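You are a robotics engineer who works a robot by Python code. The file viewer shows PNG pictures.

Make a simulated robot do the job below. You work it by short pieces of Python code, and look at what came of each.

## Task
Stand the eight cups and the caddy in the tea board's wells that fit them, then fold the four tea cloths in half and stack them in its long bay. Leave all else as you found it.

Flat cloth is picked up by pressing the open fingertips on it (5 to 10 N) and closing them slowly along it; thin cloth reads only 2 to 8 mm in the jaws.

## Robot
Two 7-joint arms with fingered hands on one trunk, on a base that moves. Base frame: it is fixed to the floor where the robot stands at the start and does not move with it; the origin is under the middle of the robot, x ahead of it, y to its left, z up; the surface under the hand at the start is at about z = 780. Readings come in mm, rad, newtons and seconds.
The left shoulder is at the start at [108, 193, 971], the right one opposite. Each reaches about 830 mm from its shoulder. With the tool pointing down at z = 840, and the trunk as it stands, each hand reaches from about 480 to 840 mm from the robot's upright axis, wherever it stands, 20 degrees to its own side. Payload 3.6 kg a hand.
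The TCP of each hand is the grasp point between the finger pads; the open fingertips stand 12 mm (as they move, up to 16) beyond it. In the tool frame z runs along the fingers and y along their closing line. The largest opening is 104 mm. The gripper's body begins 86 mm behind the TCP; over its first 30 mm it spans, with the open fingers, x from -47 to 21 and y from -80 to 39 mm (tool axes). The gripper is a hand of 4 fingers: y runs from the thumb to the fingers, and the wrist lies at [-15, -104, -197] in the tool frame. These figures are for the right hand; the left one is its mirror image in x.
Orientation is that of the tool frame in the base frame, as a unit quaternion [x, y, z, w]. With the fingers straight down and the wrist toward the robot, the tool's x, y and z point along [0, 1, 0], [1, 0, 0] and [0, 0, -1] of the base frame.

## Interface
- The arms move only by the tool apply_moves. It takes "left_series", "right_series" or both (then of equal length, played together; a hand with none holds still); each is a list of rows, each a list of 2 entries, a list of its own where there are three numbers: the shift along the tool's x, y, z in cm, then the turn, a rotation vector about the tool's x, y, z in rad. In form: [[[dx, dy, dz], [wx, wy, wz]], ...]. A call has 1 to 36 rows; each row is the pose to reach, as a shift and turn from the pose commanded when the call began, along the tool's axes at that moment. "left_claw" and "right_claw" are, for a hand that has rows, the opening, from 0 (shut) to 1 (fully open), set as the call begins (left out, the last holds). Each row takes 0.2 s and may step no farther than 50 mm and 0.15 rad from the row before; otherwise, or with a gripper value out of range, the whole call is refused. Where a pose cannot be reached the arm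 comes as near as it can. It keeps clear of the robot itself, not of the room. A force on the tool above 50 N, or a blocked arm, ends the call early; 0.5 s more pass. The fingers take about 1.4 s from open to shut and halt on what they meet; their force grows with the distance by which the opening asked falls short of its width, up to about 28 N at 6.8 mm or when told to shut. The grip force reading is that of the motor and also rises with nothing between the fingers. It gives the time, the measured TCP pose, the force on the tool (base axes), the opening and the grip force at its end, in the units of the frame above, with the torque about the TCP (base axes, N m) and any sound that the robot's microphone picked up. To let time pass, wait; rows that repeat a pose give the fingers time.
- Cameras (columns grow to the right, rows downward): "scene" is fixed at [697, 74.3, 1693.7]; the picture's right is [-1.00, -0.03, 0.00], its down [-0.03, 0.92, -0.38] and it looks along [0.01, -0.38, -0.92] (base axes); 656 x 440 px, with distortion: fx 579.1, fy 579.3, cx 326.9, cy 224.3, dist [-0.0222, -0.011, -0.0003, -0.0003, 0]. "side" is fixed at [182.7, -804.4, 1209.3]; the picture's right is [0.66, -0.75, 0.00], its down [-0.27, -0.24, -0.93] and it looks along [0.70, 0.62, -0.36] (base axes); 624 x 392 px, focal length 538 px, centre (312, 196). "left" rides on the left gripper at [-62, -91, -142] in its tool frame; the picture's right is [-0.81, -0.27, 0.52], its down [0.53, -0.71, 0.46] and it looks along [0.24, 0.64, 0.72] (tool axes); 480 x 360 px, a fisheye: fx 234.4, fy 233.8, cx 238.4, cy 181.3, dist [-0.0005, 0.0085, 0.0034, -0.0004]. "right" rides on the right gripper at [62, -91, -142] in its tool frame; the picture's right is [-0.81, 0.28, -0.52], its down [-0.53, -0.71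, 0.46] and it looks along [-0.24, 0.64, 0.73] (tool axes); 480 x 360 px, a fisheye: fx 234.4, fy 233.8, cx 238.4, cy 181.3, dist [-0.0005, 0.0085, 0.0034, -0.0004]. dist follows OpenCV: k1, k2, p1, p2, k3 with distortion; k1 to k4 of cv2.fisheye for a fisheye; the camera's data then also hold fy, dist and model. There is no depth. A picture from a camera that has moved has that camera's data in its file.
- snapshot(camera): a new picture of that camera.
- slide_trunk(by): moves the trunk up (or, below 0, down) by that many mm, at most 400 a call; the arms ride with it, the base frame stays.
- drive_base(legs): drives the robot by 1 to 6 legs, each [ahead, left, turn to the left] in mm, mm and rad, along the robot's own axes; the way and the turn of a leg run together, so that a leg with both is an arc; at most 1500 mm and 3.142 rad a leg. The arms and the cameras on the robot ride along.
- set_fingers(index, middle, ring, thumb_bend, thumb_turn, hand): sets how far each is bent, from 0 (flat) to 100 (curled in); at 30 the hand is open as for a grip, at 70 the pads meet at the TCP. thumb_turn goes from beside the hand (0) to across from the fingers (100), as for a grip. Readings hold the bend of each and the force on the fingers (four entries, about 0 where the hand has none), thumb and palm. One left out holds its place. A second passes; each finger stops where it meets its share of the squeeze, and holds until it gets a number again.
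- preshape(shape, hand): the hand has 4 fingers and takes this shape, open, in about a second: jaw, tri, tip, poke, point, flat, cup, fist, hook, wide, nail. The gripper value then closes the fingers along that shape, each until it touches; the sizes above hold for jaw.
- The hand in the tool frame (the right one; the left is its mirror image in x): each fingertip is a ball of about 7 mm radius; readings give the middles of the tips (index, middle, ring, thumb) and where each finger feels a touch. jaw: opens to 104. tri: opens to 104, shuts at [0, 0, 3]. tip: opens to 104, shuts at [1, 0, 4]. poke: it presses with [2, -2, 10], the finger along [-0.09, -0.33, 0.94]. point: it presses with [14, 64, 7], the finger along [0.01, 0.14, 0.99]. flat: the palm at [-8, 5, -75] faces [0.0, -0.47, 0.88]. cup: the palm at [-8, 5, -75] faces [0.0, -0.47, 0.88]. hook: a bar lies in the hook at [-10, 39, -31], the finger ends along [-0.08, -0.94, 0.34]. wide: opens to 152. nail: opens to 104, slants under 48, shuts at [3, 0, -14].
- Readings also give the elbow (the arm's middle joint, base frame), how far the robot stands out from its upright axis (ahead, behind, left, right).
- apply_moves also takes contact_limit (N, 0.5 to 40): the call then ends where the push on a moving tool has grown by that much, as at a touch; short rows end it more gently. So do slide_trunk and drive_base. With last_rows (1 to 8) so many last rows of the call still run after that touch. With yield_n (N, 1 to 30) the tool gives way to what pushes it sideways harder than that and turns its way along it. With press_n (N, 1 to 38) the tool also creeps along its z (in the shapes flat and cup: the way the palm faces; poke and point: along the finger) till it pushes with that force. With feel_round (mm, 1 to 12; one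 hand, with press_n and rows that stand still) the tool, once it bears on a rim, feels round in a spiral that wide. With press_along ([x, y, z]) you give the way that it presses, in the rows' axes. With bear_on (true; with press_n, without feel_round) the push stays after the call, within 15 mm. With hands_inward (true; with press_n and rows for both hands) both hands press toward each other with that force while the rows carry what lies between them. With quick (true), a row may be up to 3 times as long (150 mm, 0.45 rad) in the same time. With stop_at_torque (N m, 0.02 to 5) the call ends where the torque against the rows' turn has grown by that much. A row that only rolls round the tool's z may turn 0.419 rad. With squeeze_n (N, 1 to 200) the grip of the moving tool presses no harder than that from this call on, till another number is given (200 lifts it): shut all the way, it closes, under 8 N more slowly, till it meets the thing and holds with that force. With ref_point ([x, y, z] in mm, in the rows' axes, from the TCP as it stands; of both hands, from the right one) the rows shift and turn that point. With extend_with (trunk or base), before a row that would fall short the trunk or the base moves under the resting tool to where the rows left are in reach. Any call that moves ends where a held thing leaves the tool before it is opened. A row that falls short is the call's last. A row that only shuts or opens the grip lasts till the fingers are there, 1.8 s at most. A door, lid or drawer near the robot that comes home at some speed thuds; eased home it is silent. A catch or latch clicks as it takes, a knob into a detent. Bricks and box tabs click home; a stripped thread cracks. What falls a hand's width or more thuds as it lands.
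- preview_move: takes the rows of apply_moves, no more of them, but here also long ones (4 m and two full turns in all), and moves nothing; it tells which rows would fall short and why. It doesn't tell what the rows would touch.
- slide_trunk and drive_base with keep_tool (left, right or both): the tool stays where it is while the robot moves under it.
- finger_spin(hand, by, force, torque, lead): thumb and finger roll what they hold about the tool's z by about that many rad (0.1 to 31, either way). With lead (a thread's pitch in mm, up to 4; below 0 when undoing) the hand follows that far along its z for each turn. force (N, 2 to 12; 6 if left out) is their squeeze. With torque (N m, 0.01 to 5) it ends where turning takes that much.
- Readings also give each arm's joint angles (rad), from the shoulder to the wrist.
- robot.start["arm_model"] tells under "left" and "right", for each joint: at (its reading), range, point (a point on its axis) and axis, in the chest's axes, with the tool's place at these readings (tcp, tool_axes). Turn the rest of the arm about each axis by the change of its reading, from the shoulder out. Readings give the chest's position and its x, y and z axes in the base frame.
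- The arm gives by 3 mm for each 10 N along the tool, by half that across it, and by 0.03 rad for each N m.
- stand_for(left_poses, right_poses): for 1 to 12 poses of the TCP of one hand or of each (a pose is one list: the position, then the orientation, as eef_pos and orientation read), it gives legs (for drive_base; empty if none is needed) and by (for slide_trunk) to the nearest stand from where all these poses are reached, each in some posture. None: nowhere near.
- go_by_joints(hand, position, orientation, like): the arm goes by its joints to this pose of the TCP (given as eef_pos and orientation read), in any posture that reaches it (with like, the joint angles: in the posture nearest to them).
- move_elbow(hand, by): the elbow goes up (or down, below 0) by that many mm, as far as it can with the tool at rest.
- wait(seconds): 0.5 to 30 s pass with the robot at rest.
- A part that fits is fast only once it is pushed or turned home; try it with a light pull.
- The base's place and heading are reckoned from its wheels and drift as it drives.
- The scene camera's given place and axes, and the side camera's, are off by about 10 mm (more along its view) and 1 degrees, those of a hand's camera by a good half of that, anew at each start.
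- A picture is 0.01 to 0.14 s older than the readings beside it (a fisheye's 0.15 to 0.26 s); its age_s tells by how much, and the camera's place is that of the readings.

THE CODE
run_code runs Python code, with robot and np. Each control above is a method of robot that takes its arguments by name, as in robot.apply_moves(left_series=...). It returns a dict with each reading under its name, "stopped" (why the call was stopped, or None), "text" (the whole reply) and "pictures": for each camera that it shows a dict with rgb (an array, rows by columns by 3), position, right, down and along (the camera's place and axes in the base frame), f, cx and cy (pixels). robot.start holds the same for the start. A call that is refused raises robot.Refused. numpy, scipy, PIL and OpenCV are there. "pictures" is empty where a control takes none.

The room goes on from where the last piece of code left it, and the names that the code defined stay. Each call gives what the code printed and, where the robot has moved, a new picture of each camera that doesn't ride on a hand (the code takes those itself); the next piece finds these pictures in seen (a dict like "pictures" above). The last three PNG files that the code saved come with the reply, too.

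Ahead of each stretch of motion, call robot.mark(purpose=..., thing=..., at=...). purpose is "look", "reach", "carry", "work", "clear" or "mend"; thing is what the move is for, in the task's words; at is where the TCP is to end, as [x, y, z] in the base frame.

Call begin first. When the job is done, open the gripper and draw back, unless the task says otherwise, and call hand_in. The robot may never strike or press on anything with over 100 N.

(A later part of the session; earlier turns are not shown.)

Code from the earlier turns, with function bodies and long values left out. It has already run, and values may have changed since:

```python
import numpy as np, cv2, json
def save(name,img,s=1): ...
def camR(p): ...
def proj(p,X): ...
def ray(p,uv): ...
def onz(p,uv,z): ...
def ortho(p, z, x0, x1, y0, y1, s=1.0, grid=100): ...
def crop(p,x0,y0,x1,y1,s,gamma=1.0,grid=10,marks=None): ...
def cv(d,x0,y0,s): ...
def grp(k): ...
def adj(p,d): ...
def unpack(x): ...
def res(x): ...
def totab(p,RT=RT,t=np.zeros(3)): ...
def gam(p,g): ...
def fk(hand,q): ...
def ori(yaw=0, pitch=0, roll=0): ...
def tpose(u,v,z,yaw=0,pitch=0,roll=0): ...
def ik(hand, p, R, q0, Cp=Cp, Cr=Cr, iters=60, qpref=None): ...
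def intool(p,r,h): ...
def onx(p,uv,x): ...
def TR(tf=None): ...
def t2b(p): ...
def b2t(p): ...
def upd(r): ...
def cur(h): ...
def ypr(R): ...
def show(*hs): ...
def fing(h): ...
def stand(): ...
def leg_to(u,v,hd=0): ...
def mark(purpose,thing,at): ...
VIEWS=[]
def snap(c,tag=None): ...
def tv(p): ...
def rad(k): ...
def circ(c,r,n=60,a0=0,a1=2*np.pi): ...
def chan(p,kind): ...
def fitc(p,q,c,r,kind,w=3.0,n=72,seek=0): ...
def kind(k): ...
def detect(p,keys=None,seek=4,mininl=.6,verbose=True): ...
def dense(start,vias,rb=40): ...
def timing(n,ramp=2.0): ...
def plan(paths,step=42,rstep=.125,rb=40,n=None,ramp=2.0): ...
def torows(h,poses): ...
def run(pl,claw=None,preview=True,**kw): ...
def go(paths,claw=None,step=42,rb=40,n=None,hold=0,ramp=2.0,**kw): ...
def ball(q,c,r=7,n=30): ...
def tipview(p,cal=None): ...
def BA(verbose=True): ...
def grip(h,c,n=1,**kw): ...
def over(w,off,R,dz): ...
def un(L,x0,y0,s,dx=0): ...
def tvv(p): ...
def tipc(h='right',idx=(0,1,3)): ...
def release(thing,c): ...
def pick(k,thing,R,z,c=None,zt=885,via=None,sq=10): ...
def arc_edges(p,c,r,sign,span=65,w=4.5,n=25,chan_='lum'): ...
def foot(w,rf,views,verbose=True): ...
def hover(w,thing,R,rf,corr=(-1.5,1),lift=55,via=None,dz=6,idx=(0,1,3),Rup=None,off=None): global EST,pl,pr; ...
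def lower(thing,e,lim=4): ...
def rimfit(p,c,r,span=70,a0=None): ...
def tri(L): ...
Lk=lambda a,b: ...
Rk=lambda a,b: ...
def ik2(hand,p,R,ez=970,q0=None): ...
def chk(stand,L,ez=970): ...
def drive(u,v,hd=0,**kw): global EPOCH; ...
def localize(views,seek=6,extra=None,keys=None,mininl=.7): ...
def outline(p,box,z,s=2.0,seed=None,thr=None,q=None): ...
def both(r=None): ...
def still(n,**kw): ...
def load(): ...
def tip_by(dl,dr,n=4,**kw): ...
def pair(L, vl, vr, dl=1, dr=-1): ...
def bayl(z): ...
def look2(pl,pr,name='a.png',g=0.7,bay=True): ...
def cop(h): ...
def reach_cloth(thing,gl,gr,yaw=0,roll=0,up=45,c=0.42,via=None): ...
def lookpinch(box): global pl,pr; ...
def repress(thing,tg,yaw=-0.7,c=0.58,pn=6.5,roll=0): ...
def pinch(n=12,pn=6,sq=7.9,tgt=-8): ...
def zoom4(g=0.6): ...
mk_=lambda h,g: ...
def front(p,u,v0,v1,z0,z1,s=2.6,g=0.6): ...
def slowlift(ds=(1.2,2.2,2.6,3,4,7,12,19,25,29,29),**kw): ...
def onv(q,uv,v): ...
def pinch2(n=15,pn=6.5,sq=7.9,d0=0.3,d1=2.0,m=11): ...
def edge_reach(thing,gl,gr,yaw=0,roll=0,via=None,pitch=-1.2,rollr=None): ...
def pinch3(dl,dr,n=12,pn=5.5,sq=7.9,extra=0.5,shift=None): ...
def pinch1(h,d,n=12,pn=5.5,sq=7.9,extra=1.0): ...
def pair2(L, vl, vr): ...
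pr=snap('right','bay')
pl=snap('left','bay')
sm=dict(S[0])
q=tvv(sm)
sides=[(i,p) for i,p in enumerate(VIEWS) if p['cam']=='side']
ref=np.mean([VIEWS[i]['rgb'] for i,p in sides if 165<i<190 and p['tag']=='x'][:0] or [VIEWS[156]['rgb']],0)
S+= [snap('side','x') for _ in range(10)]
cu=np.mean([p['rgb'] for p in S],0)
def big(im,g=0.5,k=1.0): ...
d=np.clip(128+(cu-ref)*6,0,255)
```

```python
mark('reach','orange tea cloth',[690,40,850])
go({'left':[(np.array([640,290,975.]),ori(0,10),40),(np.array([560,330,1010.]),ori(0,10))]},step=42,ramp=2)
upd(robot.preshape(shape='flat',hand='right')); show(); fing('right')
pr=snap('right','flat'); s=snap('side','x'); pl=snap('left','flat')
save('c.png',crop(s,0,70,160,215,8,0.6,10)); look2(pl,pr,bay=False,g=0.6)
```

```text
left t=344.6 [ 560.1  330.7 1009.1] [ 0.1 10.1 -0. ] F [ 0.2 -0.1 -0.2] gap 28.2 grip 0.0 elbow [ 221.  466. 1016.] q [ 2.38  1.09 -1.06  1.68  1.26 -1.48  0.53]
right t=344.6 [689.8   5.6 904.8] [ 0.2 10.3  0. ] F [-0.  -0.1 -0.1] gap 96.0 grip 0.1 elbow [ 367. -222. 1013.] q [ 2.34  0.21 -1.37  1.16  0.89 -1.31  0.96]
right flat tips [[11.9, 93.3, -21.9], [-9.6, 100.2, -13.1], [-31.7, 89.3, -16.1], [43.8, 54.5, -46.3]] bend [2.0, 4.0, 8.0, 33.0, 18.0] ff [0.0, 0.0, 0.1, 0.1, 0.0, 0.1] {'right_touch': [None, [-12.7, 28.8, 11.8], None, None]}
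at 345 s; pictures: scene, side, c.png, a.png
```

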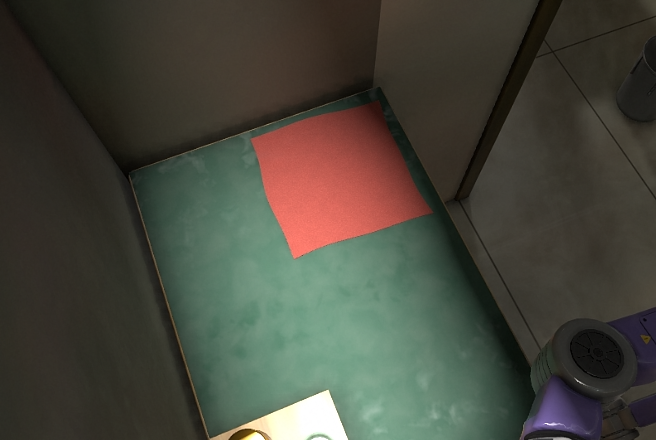

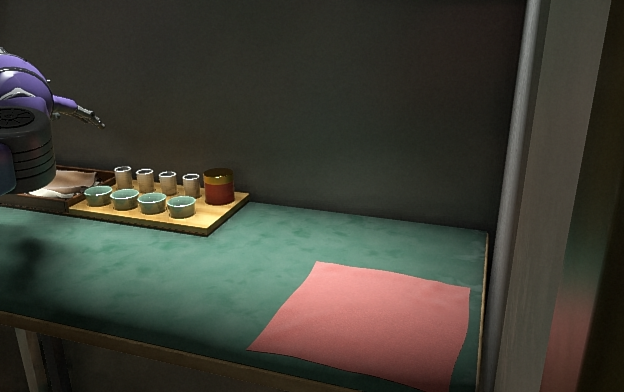

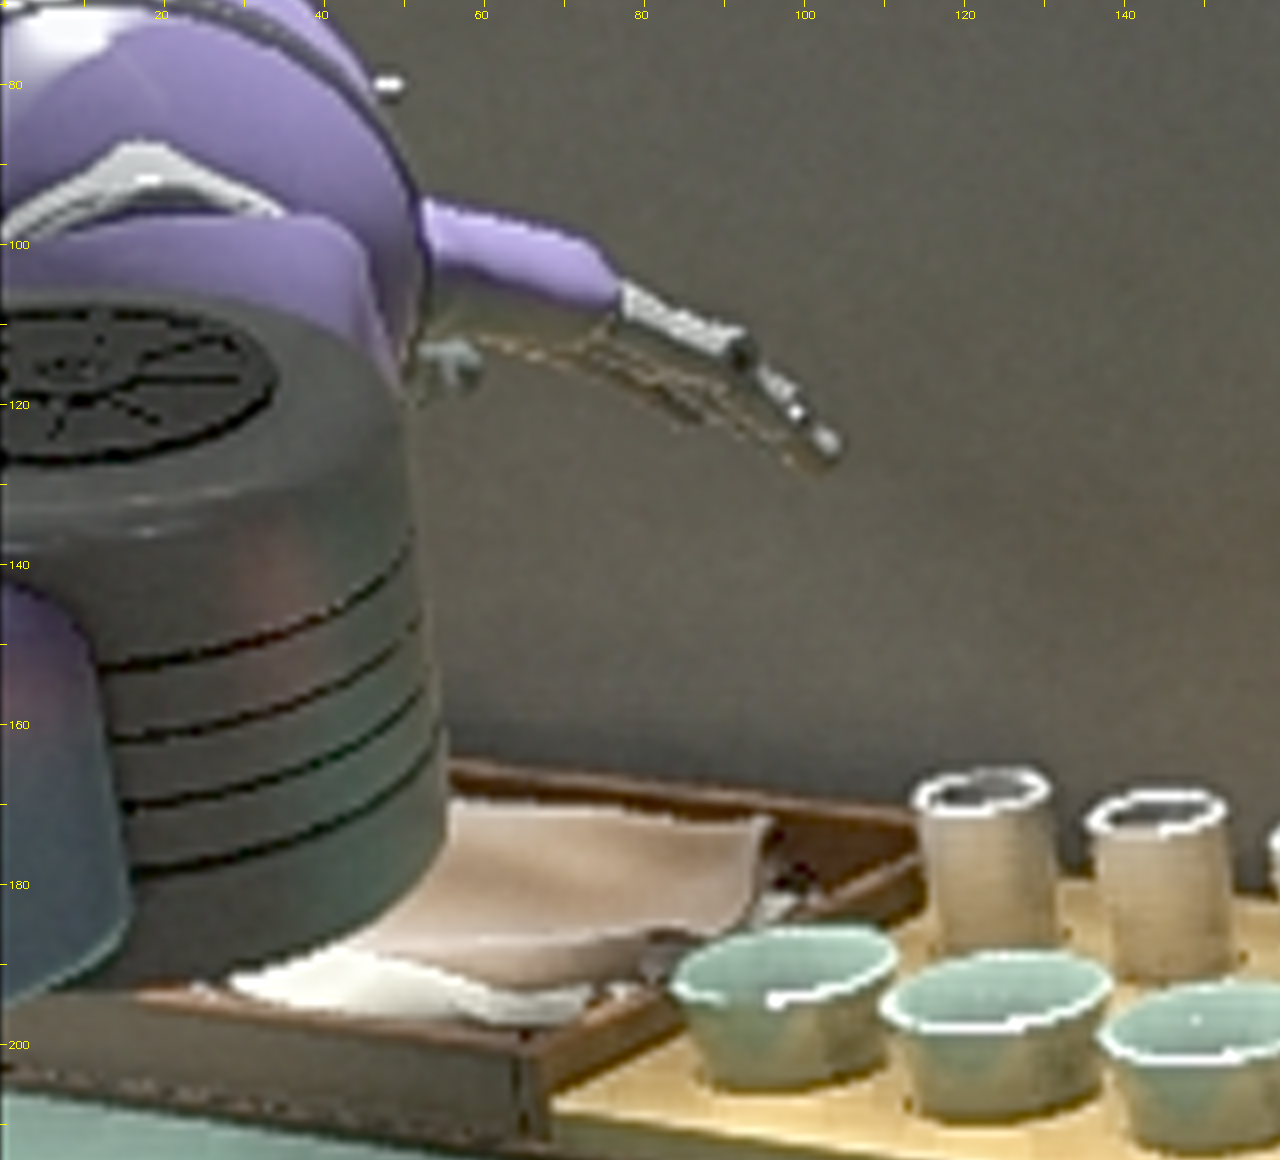

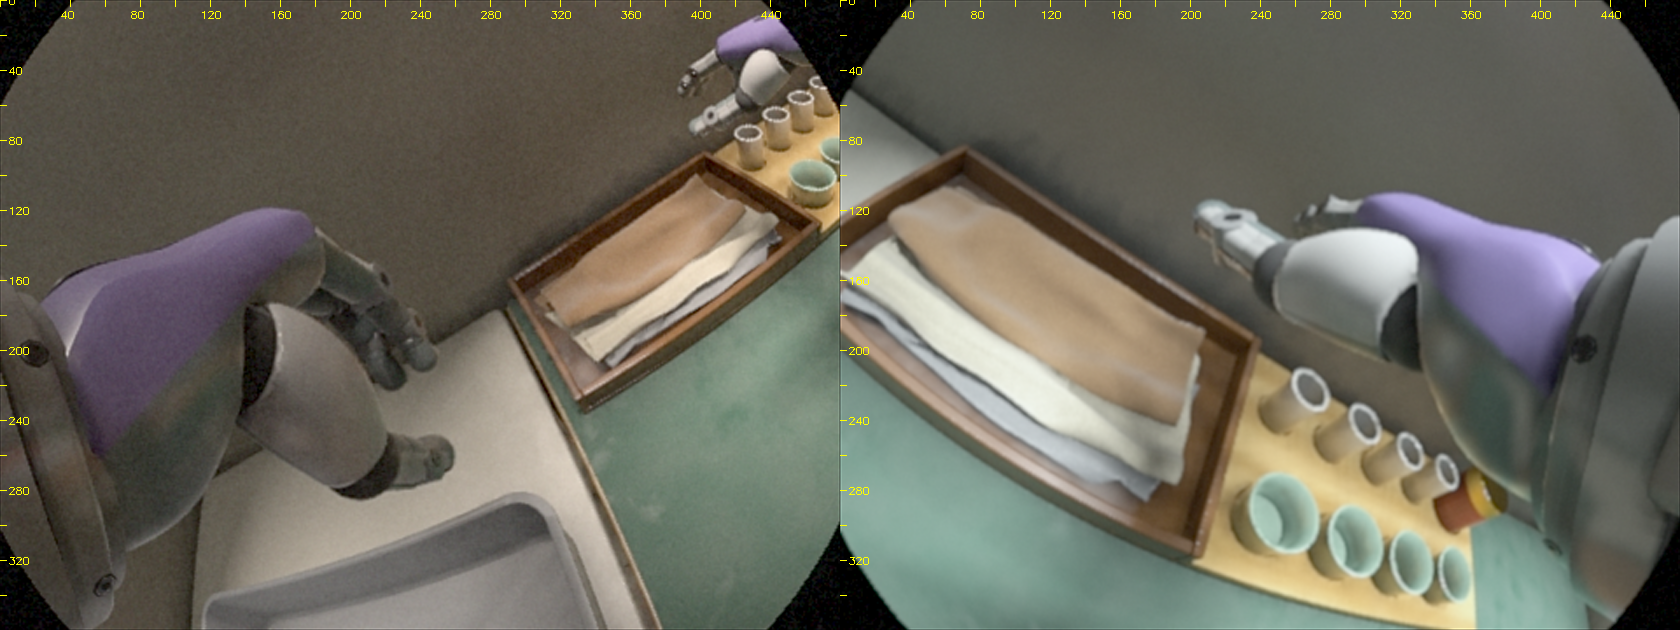

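```python
both()
```

```text
left t=344.6 [ 560.1  330.7 1009.1] [ 0.1 10.1 -0. ] F [ 0.2 -0.1 -0.2] gap 28.2 grip 0.0 elbow [ 221.  466. 1016.] q [ 2.38  1.09 -1.06  1.68  1.26 -1.48  0.53]
right t=344.6 [689.8   5.6 904.8] [ 0.2 10.3  0. ] F [-0.  -0.1 -0.1] gap 96.0 grip 0.1 elbow [ 367. -222. 1013.] q [ 2.34  0.21 -1.37  1.16  0.89 -1.31  0.96]
left tri tips [[-8.9, 22.7, 4.1], [9.2, 21.5, 3.9], [24.9, -7.8, -55.1], [0.0, -21.9, 2.4]] bend [58.0, 59.0, 95.0, 60.0, 100.0] ff [0.0, 0.2, 0.0, 0.0, 0.1, 0.0] {'left_touch': [[-11.6, 30.0, 11.8], [9.0, 50.3, -8.9], None, None]}
right flat tips [[11.9, 93.3, -21.9], [-9.6, 100.2, -13.1], [-31.7, 89.3, -16.1], [43.8, 54.5, -46.3]] bend [2.0, 4.0, 8.0, 33.0, 18.0] ff [0.0, 0.0, 0.1, 0.1, 0.0, 0.1] {'right_touch': [None, [-12.7, 28.8, 11.8], None, None]}
at 345 s; pictures: none, as the robot has not moved
```

```python
pr=snap('right'); pl_=snap('left'); ps=snap('scene'); pd=snap('side')
import inspect
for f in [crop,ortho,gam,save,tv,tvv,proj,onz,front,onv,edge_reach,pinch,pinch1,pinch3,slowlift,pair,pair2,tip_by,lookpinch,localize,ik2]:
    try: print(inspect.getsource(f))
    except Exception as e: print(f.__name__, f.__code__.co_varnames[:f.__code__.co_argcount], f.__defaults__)
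look2(pl_,pr,'a.png')
save('b.png',crop(ps,0,0,656,440,2,0.8,40,None))
save('c.png',crop(pd,0,0,624,392,2,0.8,40,None))
```

```text
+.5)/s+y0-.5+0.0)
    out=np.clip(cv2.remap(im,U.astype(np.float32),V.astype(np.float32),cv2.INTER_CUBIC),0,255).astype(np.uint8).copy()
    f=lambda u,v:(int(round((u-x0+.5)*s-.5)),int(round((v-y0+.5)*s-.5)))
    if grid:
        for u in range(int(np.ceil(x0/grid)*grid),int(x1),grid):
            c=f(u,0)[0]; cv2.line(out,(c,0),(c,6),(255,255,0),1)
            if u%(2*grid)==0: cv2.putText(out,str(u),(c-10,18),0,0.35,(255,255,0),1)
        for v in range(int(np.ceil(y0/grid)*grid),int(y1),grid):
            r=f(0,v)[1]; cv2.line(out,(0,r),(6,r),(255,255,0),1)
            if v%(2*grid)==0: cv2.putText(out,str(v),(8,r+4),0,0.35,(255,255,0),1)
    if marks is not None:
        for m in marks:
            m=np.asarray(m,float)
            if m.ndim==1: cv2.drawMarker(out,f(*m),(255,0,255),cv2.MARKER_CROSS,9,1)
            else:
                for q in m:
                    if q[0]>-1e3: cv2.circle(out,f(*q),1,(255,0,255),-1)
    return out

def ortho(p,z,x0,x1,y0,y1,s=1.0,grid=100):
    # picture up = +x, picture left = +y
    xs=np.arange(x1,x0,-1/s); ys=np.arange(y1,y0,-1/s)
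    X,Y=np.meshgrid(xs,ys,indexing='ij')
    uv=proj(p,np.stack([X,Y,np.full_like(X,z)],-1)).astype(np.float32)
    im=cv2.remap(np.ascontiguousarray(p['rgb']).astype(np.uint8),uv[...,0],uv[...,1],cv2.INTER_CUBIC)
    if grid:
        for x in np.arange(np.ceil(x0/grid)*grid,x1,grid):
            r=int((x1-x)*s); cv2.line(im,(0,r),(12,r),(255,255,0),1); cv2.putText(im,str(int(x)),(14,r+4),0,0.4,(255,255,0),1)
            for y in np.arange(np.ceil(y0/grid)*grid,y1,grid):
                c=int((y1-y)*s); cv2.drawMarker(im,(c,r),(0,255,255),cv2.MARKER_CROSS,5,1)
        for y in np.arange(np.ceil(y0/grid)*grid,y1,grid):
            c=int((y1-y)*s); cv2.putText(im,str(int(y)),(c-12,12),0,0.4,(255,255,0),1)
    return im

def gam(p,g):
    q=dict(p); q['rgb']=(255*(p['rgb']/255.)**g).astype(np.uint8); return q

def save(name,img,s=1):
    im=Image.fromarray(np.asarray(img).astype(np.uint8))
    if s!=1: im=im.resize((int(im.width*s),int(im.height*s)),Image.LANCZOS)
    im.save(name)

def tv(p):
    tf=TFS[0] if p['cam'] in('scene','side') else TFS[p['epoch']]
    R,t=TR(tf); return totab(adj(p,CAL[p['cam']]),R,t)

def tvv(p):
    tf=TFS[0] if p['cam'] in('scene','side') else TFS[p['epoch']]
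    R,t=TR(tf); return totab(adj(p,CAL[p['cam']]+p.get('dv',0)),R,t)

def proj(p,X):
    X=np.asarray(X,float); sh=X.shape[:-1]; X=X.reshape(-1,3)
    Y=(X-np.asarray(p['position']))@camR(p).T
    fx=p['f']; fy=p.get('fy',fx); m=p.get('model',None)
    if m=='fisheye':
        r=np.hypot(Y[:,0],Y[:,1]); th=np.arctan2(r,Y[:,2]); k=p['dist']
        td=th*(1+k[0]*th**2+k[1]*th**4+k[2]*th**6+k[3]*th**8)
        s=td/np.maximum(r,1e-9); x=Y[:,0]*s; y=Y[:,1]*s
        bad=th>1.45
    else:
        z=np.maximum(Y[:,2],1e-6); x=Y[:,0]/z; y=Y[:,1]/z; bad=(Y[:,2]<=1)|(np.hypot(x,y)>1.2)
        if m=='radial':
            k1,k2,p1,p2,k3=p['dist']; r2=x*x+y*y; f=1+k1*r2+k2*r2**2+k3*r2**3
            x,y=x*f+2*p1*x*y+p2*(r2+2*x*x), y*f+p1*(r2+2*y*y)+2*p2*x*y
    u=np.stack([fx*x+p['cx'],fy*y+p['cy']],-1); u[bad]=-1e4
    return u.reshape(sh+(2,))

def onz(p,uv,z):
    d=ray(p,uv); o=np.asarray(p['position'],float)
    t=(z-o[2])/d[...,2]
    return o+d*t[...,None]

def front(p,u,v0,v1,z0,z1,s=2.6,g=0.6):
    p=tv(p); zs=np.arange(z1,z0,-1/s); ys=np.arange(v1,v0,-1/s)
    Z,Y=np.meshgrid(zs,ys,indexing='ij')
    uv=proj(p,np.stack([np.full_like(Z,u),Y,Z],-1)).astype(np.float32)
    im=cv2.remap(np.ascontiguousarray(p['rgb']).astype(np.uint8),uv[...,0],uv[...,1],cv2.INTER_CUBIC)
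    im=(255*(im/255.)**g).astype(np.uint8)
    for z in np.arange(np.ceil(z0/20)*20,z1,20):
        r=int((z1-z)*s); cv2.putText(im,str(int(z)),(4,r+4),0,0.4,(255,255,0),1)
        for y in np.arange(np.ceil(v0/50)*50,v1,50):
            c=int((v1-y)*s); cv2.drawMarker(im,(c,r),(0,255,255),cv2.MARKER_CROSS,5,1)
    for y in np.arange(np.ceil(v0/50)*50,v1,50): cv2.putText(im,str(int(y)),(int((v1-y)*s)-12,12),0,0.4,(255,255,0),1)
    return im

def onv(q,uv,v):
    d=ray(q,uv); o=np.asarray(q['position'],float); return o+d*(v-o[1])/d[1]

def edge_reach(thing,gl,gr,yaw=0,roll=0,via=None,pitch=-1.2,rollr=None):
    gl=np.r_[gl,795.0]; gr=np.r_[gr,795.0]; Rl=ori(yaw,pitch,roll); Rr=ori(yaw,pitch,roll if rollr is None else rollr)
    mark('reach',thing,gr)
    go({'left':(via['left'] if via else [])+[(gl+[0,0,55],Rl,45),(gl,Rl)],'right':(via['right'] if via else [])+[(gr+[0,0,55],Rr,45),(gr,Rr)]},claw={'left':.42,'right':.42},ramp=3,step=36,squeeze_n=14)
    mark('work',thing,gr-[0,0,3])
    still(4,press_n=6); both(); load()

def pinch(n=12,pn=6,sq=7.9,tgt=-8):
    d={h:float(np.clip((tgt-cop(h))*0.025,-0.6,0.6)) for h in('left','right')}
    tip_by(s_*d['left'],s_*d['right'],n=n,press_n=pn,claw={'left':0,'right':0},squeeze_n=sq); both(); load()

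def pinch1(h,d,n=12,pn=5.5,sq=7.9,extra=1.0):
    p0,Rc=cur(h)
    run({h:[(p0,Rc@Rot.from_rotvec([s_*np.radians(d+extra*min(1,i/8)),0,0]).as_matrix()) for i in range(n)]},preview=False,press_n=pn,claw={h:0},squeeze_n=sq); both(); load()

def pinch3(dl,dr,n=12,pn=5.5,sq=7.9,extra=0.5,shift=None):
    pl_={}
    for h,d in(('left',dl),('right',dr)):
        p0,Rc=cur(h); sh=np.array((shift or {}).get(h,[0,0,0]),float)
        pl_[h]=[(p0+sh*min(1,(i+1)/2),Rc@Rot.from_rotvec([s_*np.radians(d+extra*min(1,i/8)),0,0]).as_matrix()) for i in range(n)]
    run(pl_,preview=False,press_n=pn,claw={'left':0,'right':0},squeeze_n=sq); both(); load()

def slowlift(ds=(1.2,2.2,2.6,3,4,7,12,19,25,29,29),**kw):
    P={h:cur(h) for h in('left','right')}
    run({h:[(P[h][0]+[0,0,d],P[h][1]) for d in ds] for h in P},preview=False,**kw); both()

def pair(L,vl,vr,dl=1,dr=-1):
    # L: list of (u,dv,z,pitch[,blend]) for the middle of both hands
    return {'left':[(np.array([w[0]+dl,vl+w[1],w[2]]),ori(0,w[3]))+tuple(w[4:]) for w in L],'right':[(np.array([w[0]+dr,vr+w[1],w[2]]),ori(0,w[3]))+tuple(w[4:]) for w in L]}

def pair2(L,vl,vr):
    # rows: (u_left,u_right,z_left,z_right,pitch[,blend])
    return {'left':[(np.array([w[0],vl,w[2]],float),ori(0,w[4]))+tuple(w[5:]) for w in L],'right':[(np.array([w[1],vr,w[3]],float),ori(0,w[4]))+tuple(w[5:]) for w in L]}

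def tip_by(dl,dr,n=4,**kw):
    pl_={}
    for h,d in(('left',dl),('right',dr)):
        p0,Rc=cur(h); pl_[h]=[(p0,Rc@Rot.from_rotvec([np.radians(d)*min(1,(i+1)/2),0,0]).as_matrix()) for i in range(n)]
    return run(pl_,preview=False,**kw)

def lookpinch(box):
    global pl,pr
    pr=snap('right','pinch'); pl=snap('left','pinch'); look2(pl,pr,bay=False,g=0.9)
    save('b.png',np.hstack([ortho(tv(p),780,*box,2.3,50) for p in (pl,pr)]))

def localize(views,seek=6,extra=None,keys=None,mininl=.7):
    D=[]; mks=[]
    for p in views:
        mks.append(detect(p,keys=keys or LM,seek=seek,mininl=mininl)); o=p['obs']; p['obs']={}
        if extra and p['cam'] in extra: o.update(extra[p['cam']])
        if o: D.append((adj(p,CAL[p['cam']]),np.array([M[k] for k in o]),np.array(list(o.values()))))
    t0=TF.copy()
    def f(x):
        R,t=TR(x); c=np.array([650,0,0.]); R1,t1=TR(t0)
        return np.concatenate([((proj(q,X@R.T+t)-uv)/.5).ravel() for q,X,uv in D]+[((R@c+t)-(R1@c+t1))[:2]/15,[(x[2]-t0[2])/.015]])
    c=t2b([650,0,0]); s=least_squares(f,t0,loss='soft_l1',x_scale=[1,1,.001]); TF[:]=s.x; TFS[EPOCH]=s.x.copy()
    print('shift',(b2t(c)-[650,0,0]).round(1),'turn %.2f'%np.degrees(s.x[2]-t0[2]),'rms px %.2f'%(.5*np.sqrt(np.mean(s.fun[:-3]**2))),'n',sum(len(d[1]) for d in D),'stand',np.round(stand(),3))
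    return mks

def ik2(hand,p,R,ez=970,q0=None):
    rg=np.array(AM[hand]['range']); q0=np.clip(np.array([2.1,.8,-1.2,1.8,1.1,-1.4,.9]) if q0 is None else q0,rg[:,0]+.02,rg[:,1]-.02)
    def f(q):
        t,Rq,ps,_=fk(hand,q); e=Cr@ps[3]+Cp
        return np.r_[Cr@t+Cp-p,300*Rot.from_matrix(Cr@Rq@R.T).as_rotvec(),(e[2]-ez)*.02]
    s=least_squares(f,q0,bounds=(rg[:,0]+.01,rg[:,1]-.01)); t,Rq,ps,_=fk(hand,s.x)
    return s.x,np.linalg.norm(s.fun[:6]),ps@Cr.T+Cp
at 345 s; pictures: a.png, b.png, c.png
```

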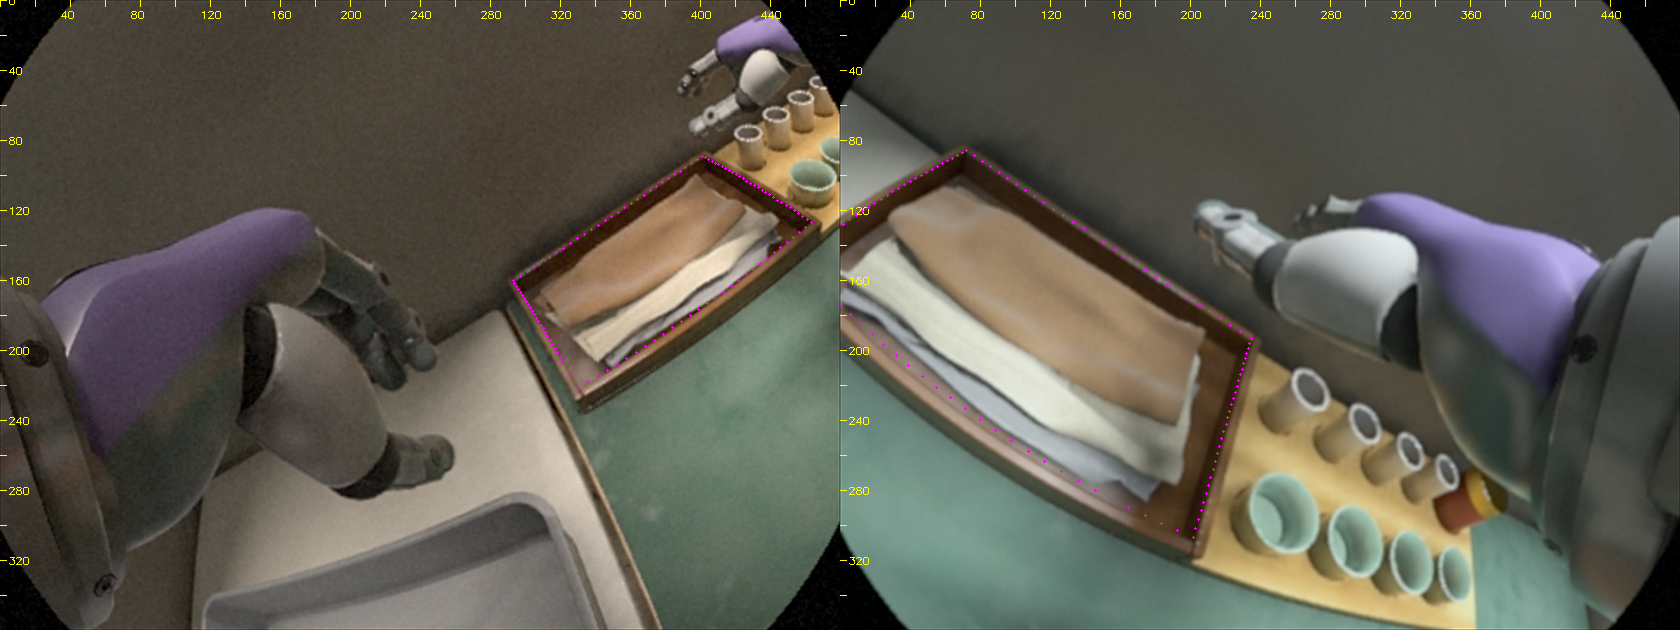

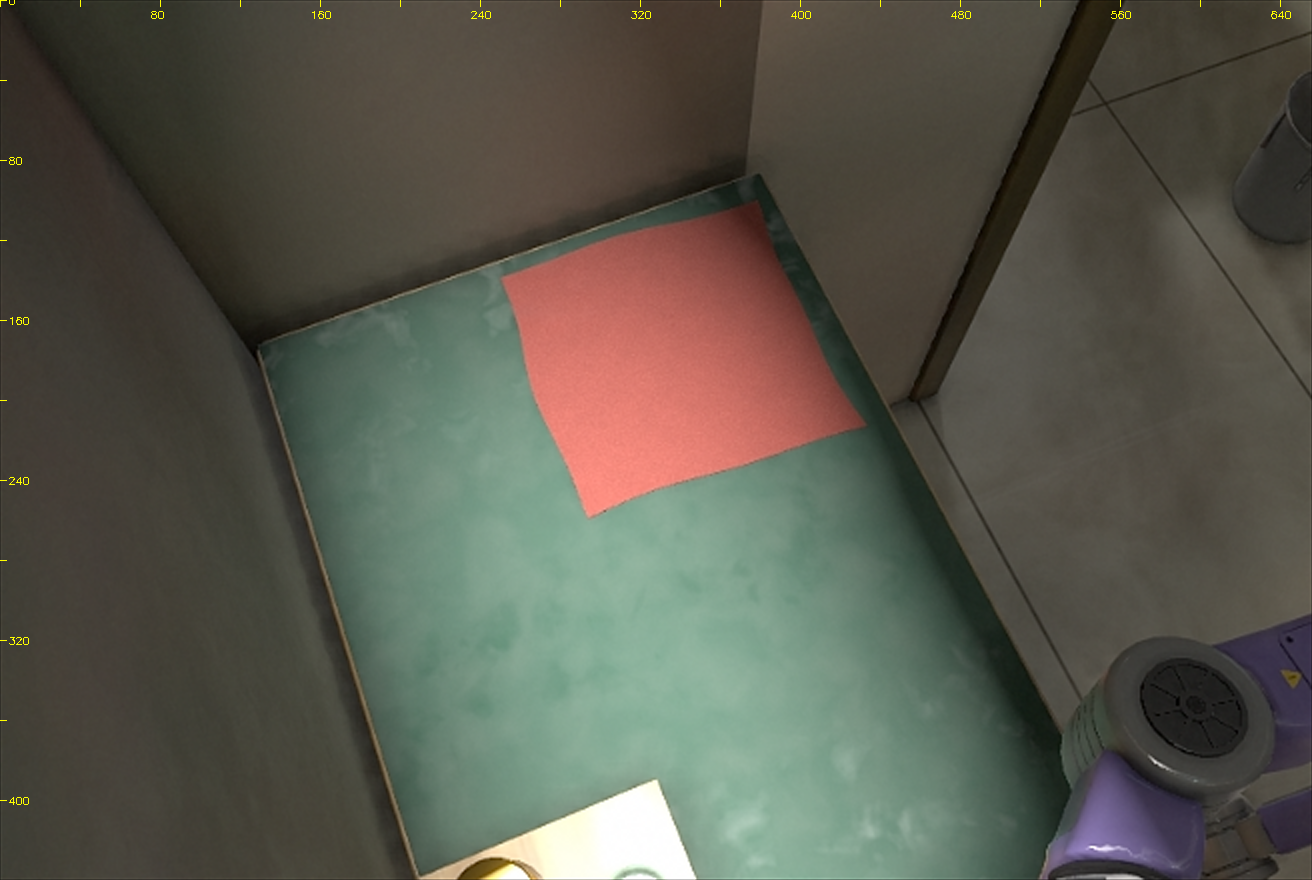

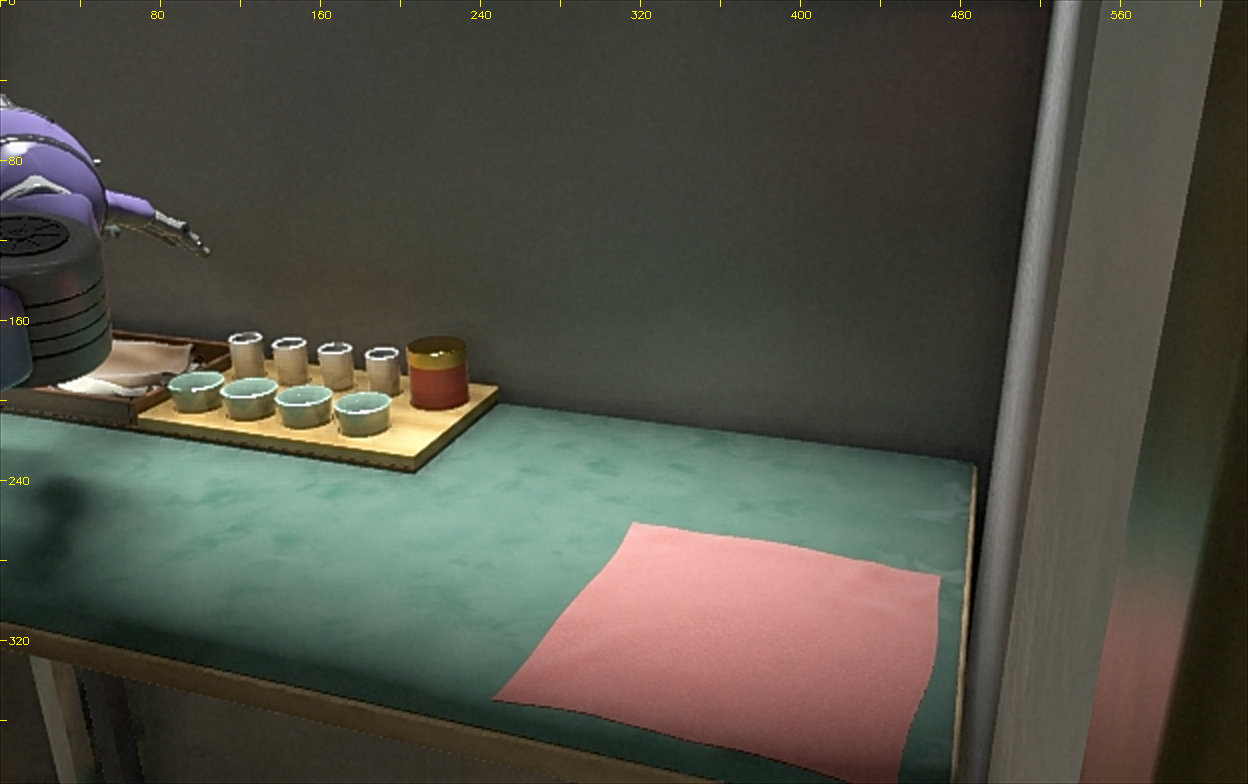

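```python
Rp=ori(0,25,6)
FT=np.array([[11.9,93.3,-21.9],[-9.6,100.2,-13.1],[-31.7,89.3,-16.1],[43.8,54.5,-46.3],[-8,5,-75],[-15,-104,-197]])
print((FT@Rp.T).round(1))
mark('work','orange tea cloth',(720,46,742))
go({'right':[(np.array([716,40,830.]),Rp,50),(np.array([720,46,772.]),Rp)]},ramp=2.5,step=40)
both()
r=run({'right':[(np.array([720,46,z]),Rp) for z in np.arange(767,732,-4.)]},contact_limit=4)
both(); load(); print(r['stopped'])
pr=snap('right'); pl_=snap('left'); pd=snap('side')
save('a.png',np.hstack([crop(pl_,280,50,480,250,4,0.7,20,None),crop(pr,60,60,360,260,4,0.7,20,None)]))
save('c.png',crop(pd,0,110,160,230,6,0.8,20,None))
```

```text
[[  75.3   18.    57.7]
 [  85.3   -3.9   54.9]
 [  74.1  -26.1   55.4]
 [  29.8   50.4   60.1]
 [ -27.2   -0.6   70.5]
 [-177.5   -0.8  135.4]]
left t=346.3 [ 560.   330.8 1009.3] [ 0.1 10.1 -0. ] F [ 0.   0.  -0.3] gap 28.2 grip 0.1 elbow [ 221.  466. 1016.] q [ 2.39  1.09 -1.06  1.68  1.26 -1.48  0.53]
right t=346.3 [719.5  45.5 771.7] [-0.2 24.6  5.9] F [-0.3  0.1  0.1] gap 0.0 grip 0.0 elbow [ 368. -184.  939.] q [ 2.12  0.09 -1.61  1.11  0.41 -1.09  1.3 ]
left tri tips [[-8.9, 22.7, 4.1], [9.2, 21.5, 3.9], [24.9, -7.8, -55.1], [0.0, -21.9, 2.4]] bend [58.0, 59.0, 95.0, 60.0, 100.0] ff [0.0, 0.0, 0.0, 0.0, 0.0, 0.0] {'left_touch': [[-11.6, 30.0, 11.8], [9.0, 50.3, -8.9], None, None]}
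right flat tips [[11.6, 96.1, -23.8], [-10.3, 105.6, -20.1], [-32.0, 97.3, -23.2], [39.9, 57.7, -47.0]] bend [0.0, 0.0, 0.0, 70.0, 0.0] ff [0.1, 0.0, 0.0, 0.0, 0.1, 0.1] {'right_touch': [None, [-12.7, 28.8, 11.8], None, None]}
STOPPED: stopped in row 9 (right hand): the force on the tool changed by as much as was asked; the commanded pose now lies on the row's line, as far along as the tool got
left t=348.7 [ 559.7  330.8 1009.3] [ 0.1 10.1 -0. ] F [0.3 0.2 0.1] gap 28.2 grip 0.1 elbow [ 221.  466. 1016.] q [ 2.38  1.09 -1.06  1.68  1.26 -1.48  0.53]
right t=348.7 [720.5  46.1 743.8] [ 0.1 26.3  6.1] F [-1.6 -0.2  3.7] gap 0.0 grip 0.2 elbow [ 365. -181.  920.] q [ 2.06  0.09 -1.62  1.09  0.31 -1.06  1.35]
left tri tips [[-8.9, 22.7, 4.1], [9.2, 21.5, 3.9], [24.9, -7.8, -55.1], [0.0, -21.9, 2.4]] bend [58.0, 59.0, 95.0, 60.0, 100.0] ff [0.0, 0.0, 0.0, 0.0, 0.0, 0.0] {'left_touch': [[-11.6, 30.0, 11.8], [9.0, 50.3, -8.9], None, None]}
right flat tips [[11.6, 96.1, -24.3], [-10.8, 107.7, -22.1], [-32.0, 97.3, -23.2], [39.9, 57.7, -47.0]] bend [0.0, 0.0, 0.0, 70.0, 0.0] ff [0.1, 4.4, 0.1, 0.0, 0.0, 0.0] {'right_touch': [None, [-6.4, 115.1, -20.9], None, None]}
left F [0.3 0.2 0.1] T [-0.029  0.034 -0.03 ] centre of push u,v (mm) [-69. -57.] [0.12, 0.03, 0.11]
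right F [-1.6 -0.2  3.7] T [ 0.02  -0.554  0.   ] centre of push u,v (mm) [150.   5.] [1.64, 0.42, 5.65]
stopped in row 9 (right hand): the force on the tool changed by as much as was asked; the commanded pose now lies on the row's line, as far along as the tool got
at 349 s; pictures: scene, side, a.png, c.png
```

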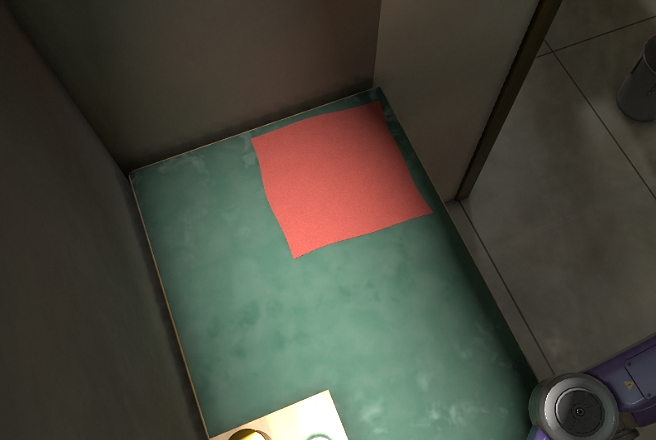

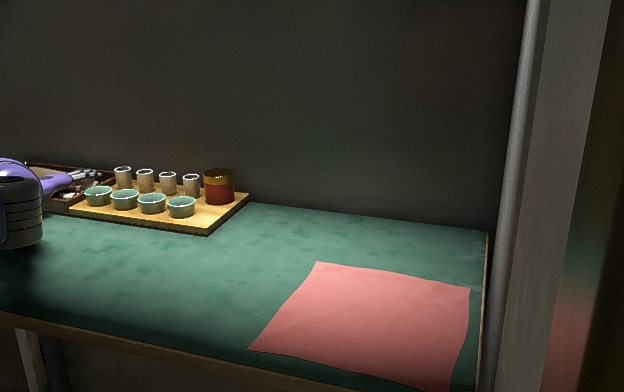

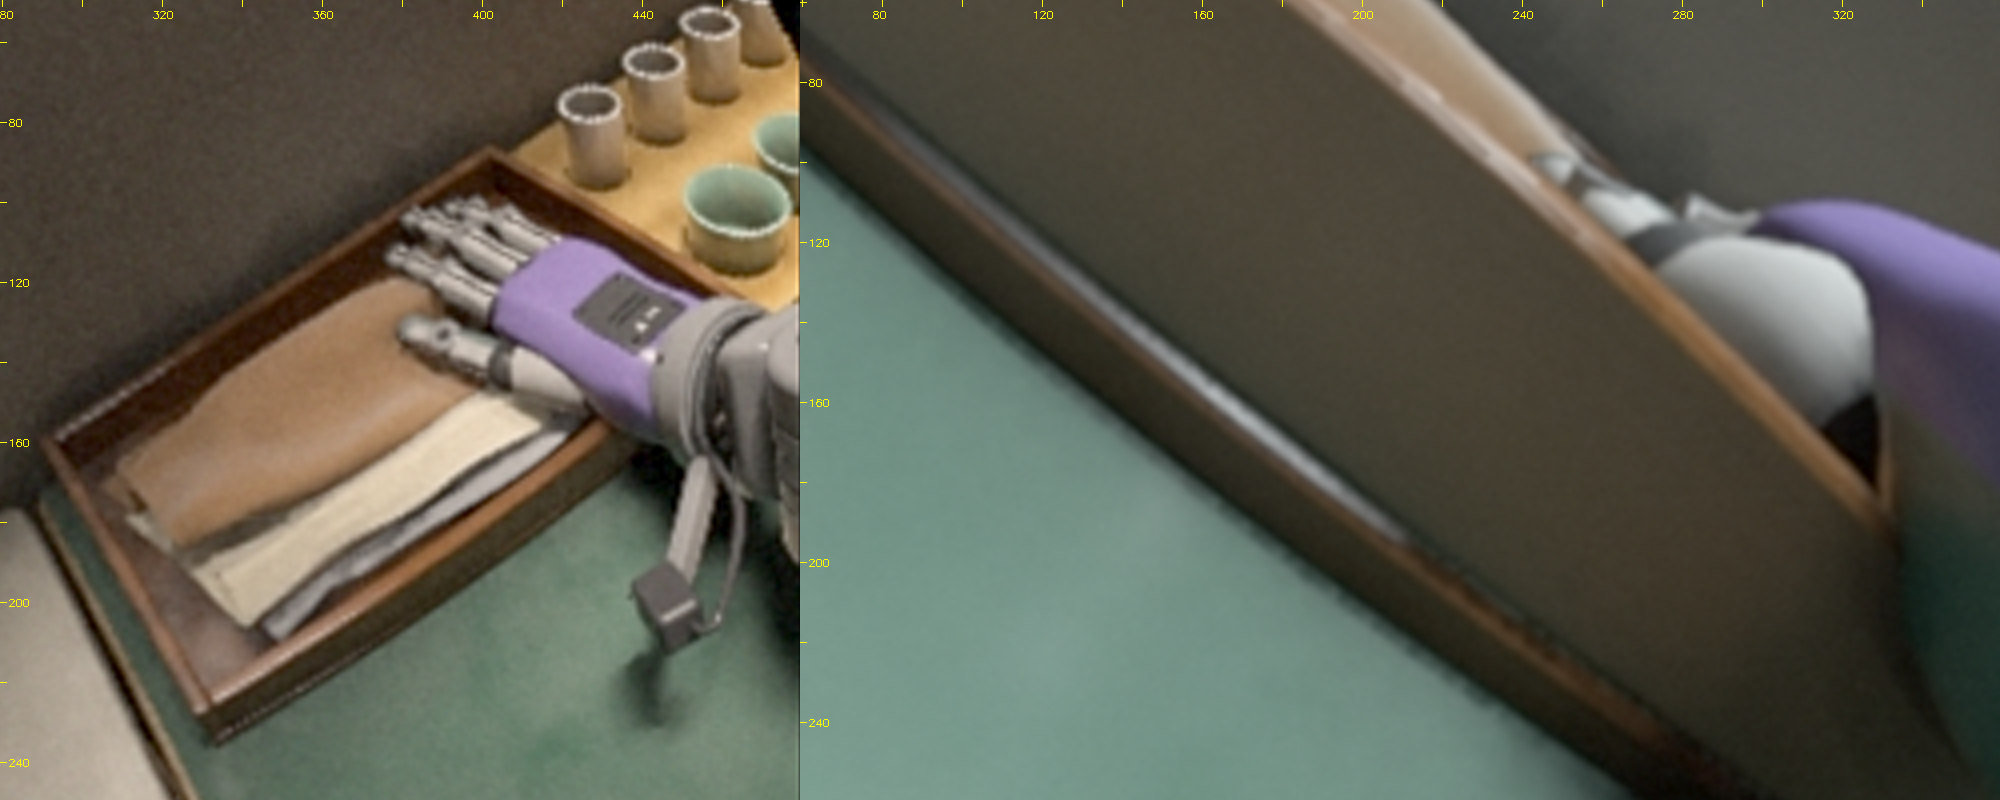

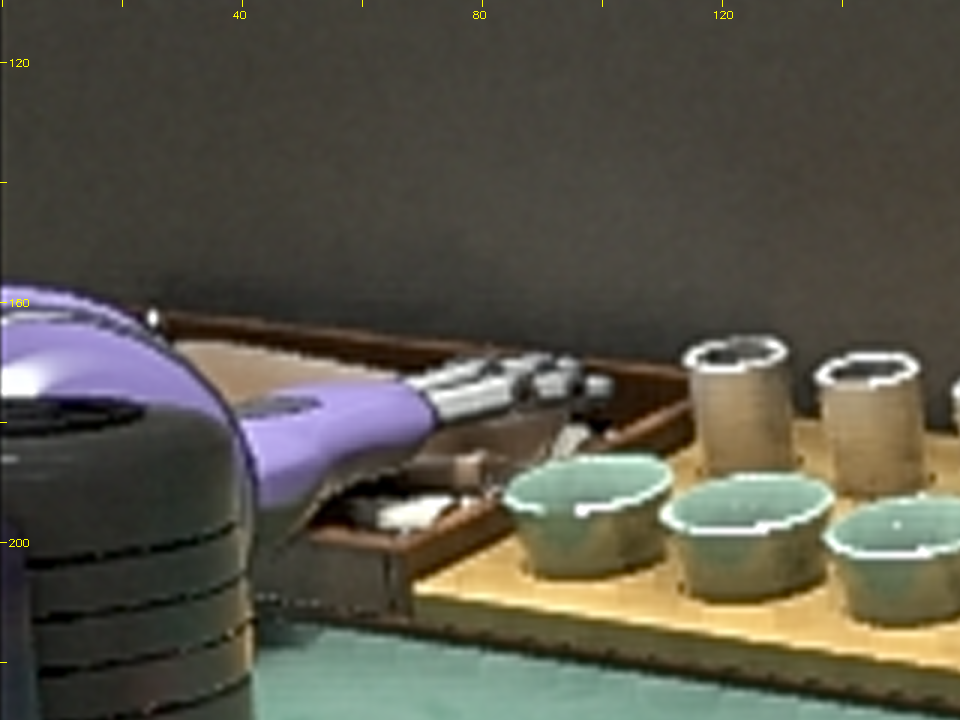

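```python
Rp=ori(0,22,2)
mark('work','orange tea cloth',(706,46,741))
go({'right':[(np.array([713,46,751.]),ori(0,24,4),4),(np.array([706,46,752.]),Rp)]},ramp=1,step=10)
both()
r=run({'right':[(np.array([706,46,z]),Rp) for z in np.arange(749,732,-3.)]},contact_limit=4)
both(); load(); print(r['stopped'])
pr=snap('right'); pl_=snap('left'); pd=snap('side')
save('a.png',np.hstack([crop(pl_,280,50,480,250,4,0.7,20,None),crop(pr,160,60,360,260,4,0.7,20,None)]))
save('c.png',crop(pd,0,110,160,230,6,0.8,20,None))
```

```text
left t=349.6 [ 560.1  330.9 1009.1] [ 0.  10.1  0.1] F [-0.1  0.2 -0.1] gap 28.2 grip 0.1 elbow [ 221.  466. 1016.] q [ 2.38  1.09 -1.06  1.68  1.26 -1.48  0.53]
right t=349.6 [706.5  46.2 750.4] [ 0.1 21.1  2. ] F [0.5 0.1 0.4] gap 0.0 grip 0.0 elbow [ 366. -195.  925.] q [ 2.07  0.13 -1.56  1.15  0.43 -1.09  1.31]
left tri tips [[-8.9, 22.7, 4.1], [9.2, 21.5, 3.9], [24.9, -7.8, -55.1], [0.0, -21.9, 2.4]] bend [58.0, 59.0, 95.0, 60.0, 100.0] ff [0.0, 0.0, 0.1, 0.0, 0.0, 0.0] {'left_touch': [[-11.6, 30.0, 11.8], [9.0, 50.3, -8.9], None, None]}
right flat tips [[11.6, 96.1, -24.3], [-10.5, 103.2, -15.3], [-32.0, 97.3, -23.2], [39.9, 57.7, -47.0]] bend [0.0, 1.0, 0.0, 70.0, 0.0] ff [0.0, 0.0, 0.1, 0.1, 0.0, 0.1] {'right_touch': [None, [-6.4, 115.1, -20.9], None, None]}
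STOPPED: stopped in row 4 (right hand): the force on the tool changed by as much as was asked; the commanded pose now lies on the row's line, as far along as the tool got
left t=350.9 [ 559.9  330.8 1009.1] [ 0.1 10.1 -0. ] F [ 0.   0.3 -0.1] gap 28.2 grip 0.0 elbow [ 221.  466. 1016.] q [ 2.38  1.09 -1.06  1.68  1.26 -1.48  0.53]
right t=350.9 [705.7  45.4 746.4] [-0.1 21.6  2.3] F [0.4 0.2 1.1] gap 0.0 grip 0.1 elbow [ 366. -195.  922.] q [ 2.06  0.13 -1.56  1.16  0.41 -1.09  1.32]
left tri tips [[-8.9, 22.7, 4.1], [9.2, 21.5, 3.9], [24.9, -7.8, -55.1], [0.0, -21.9, 2.4]] bend [58.0, 59.0, 95.0, 60.0, 100.0] ff [0.0, 0.0, 0.0, 0.1, 0.1, 0.0] {'left_touch': [[-11.6, 30.0, 11.8], [9.0, 50.3, -8.9], None, None]}
right flat tips [[11.6, 96.1, -24.3], [-11.6, 106.6, -19.8], [-32.6, 97.5, -23.7], [41.2, 56.5, -47.3]] bend [0.0, 0.0, 0.0, 32.0, 0.0] ff [0.0, 0.1, 0.0, 0.0, 1.1, 0.1] {'right_touch': [None, None, None, [8.5, -31.2, -87.1]]}
left F [ 0.   0.3 -0.1] T [-0.039 -0.016 -0.03 ] centre of push u,v (mm) [ 31. -79.] [0.12, 0.03, 0.11]
right F [0.4 0.2 1.1] T [-0.017  0.062 -0.03 ] centre of push u,v (mm) [-56. -15.] [1.64, 0.42, 5.65]
stopped in row 4 (right hand): the force on the tool changed by as much as was asked; the commanded pose now lies on the row's line, as far along as the tool got
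at 351 s; pictures: scene, side, a.png, c.png
```

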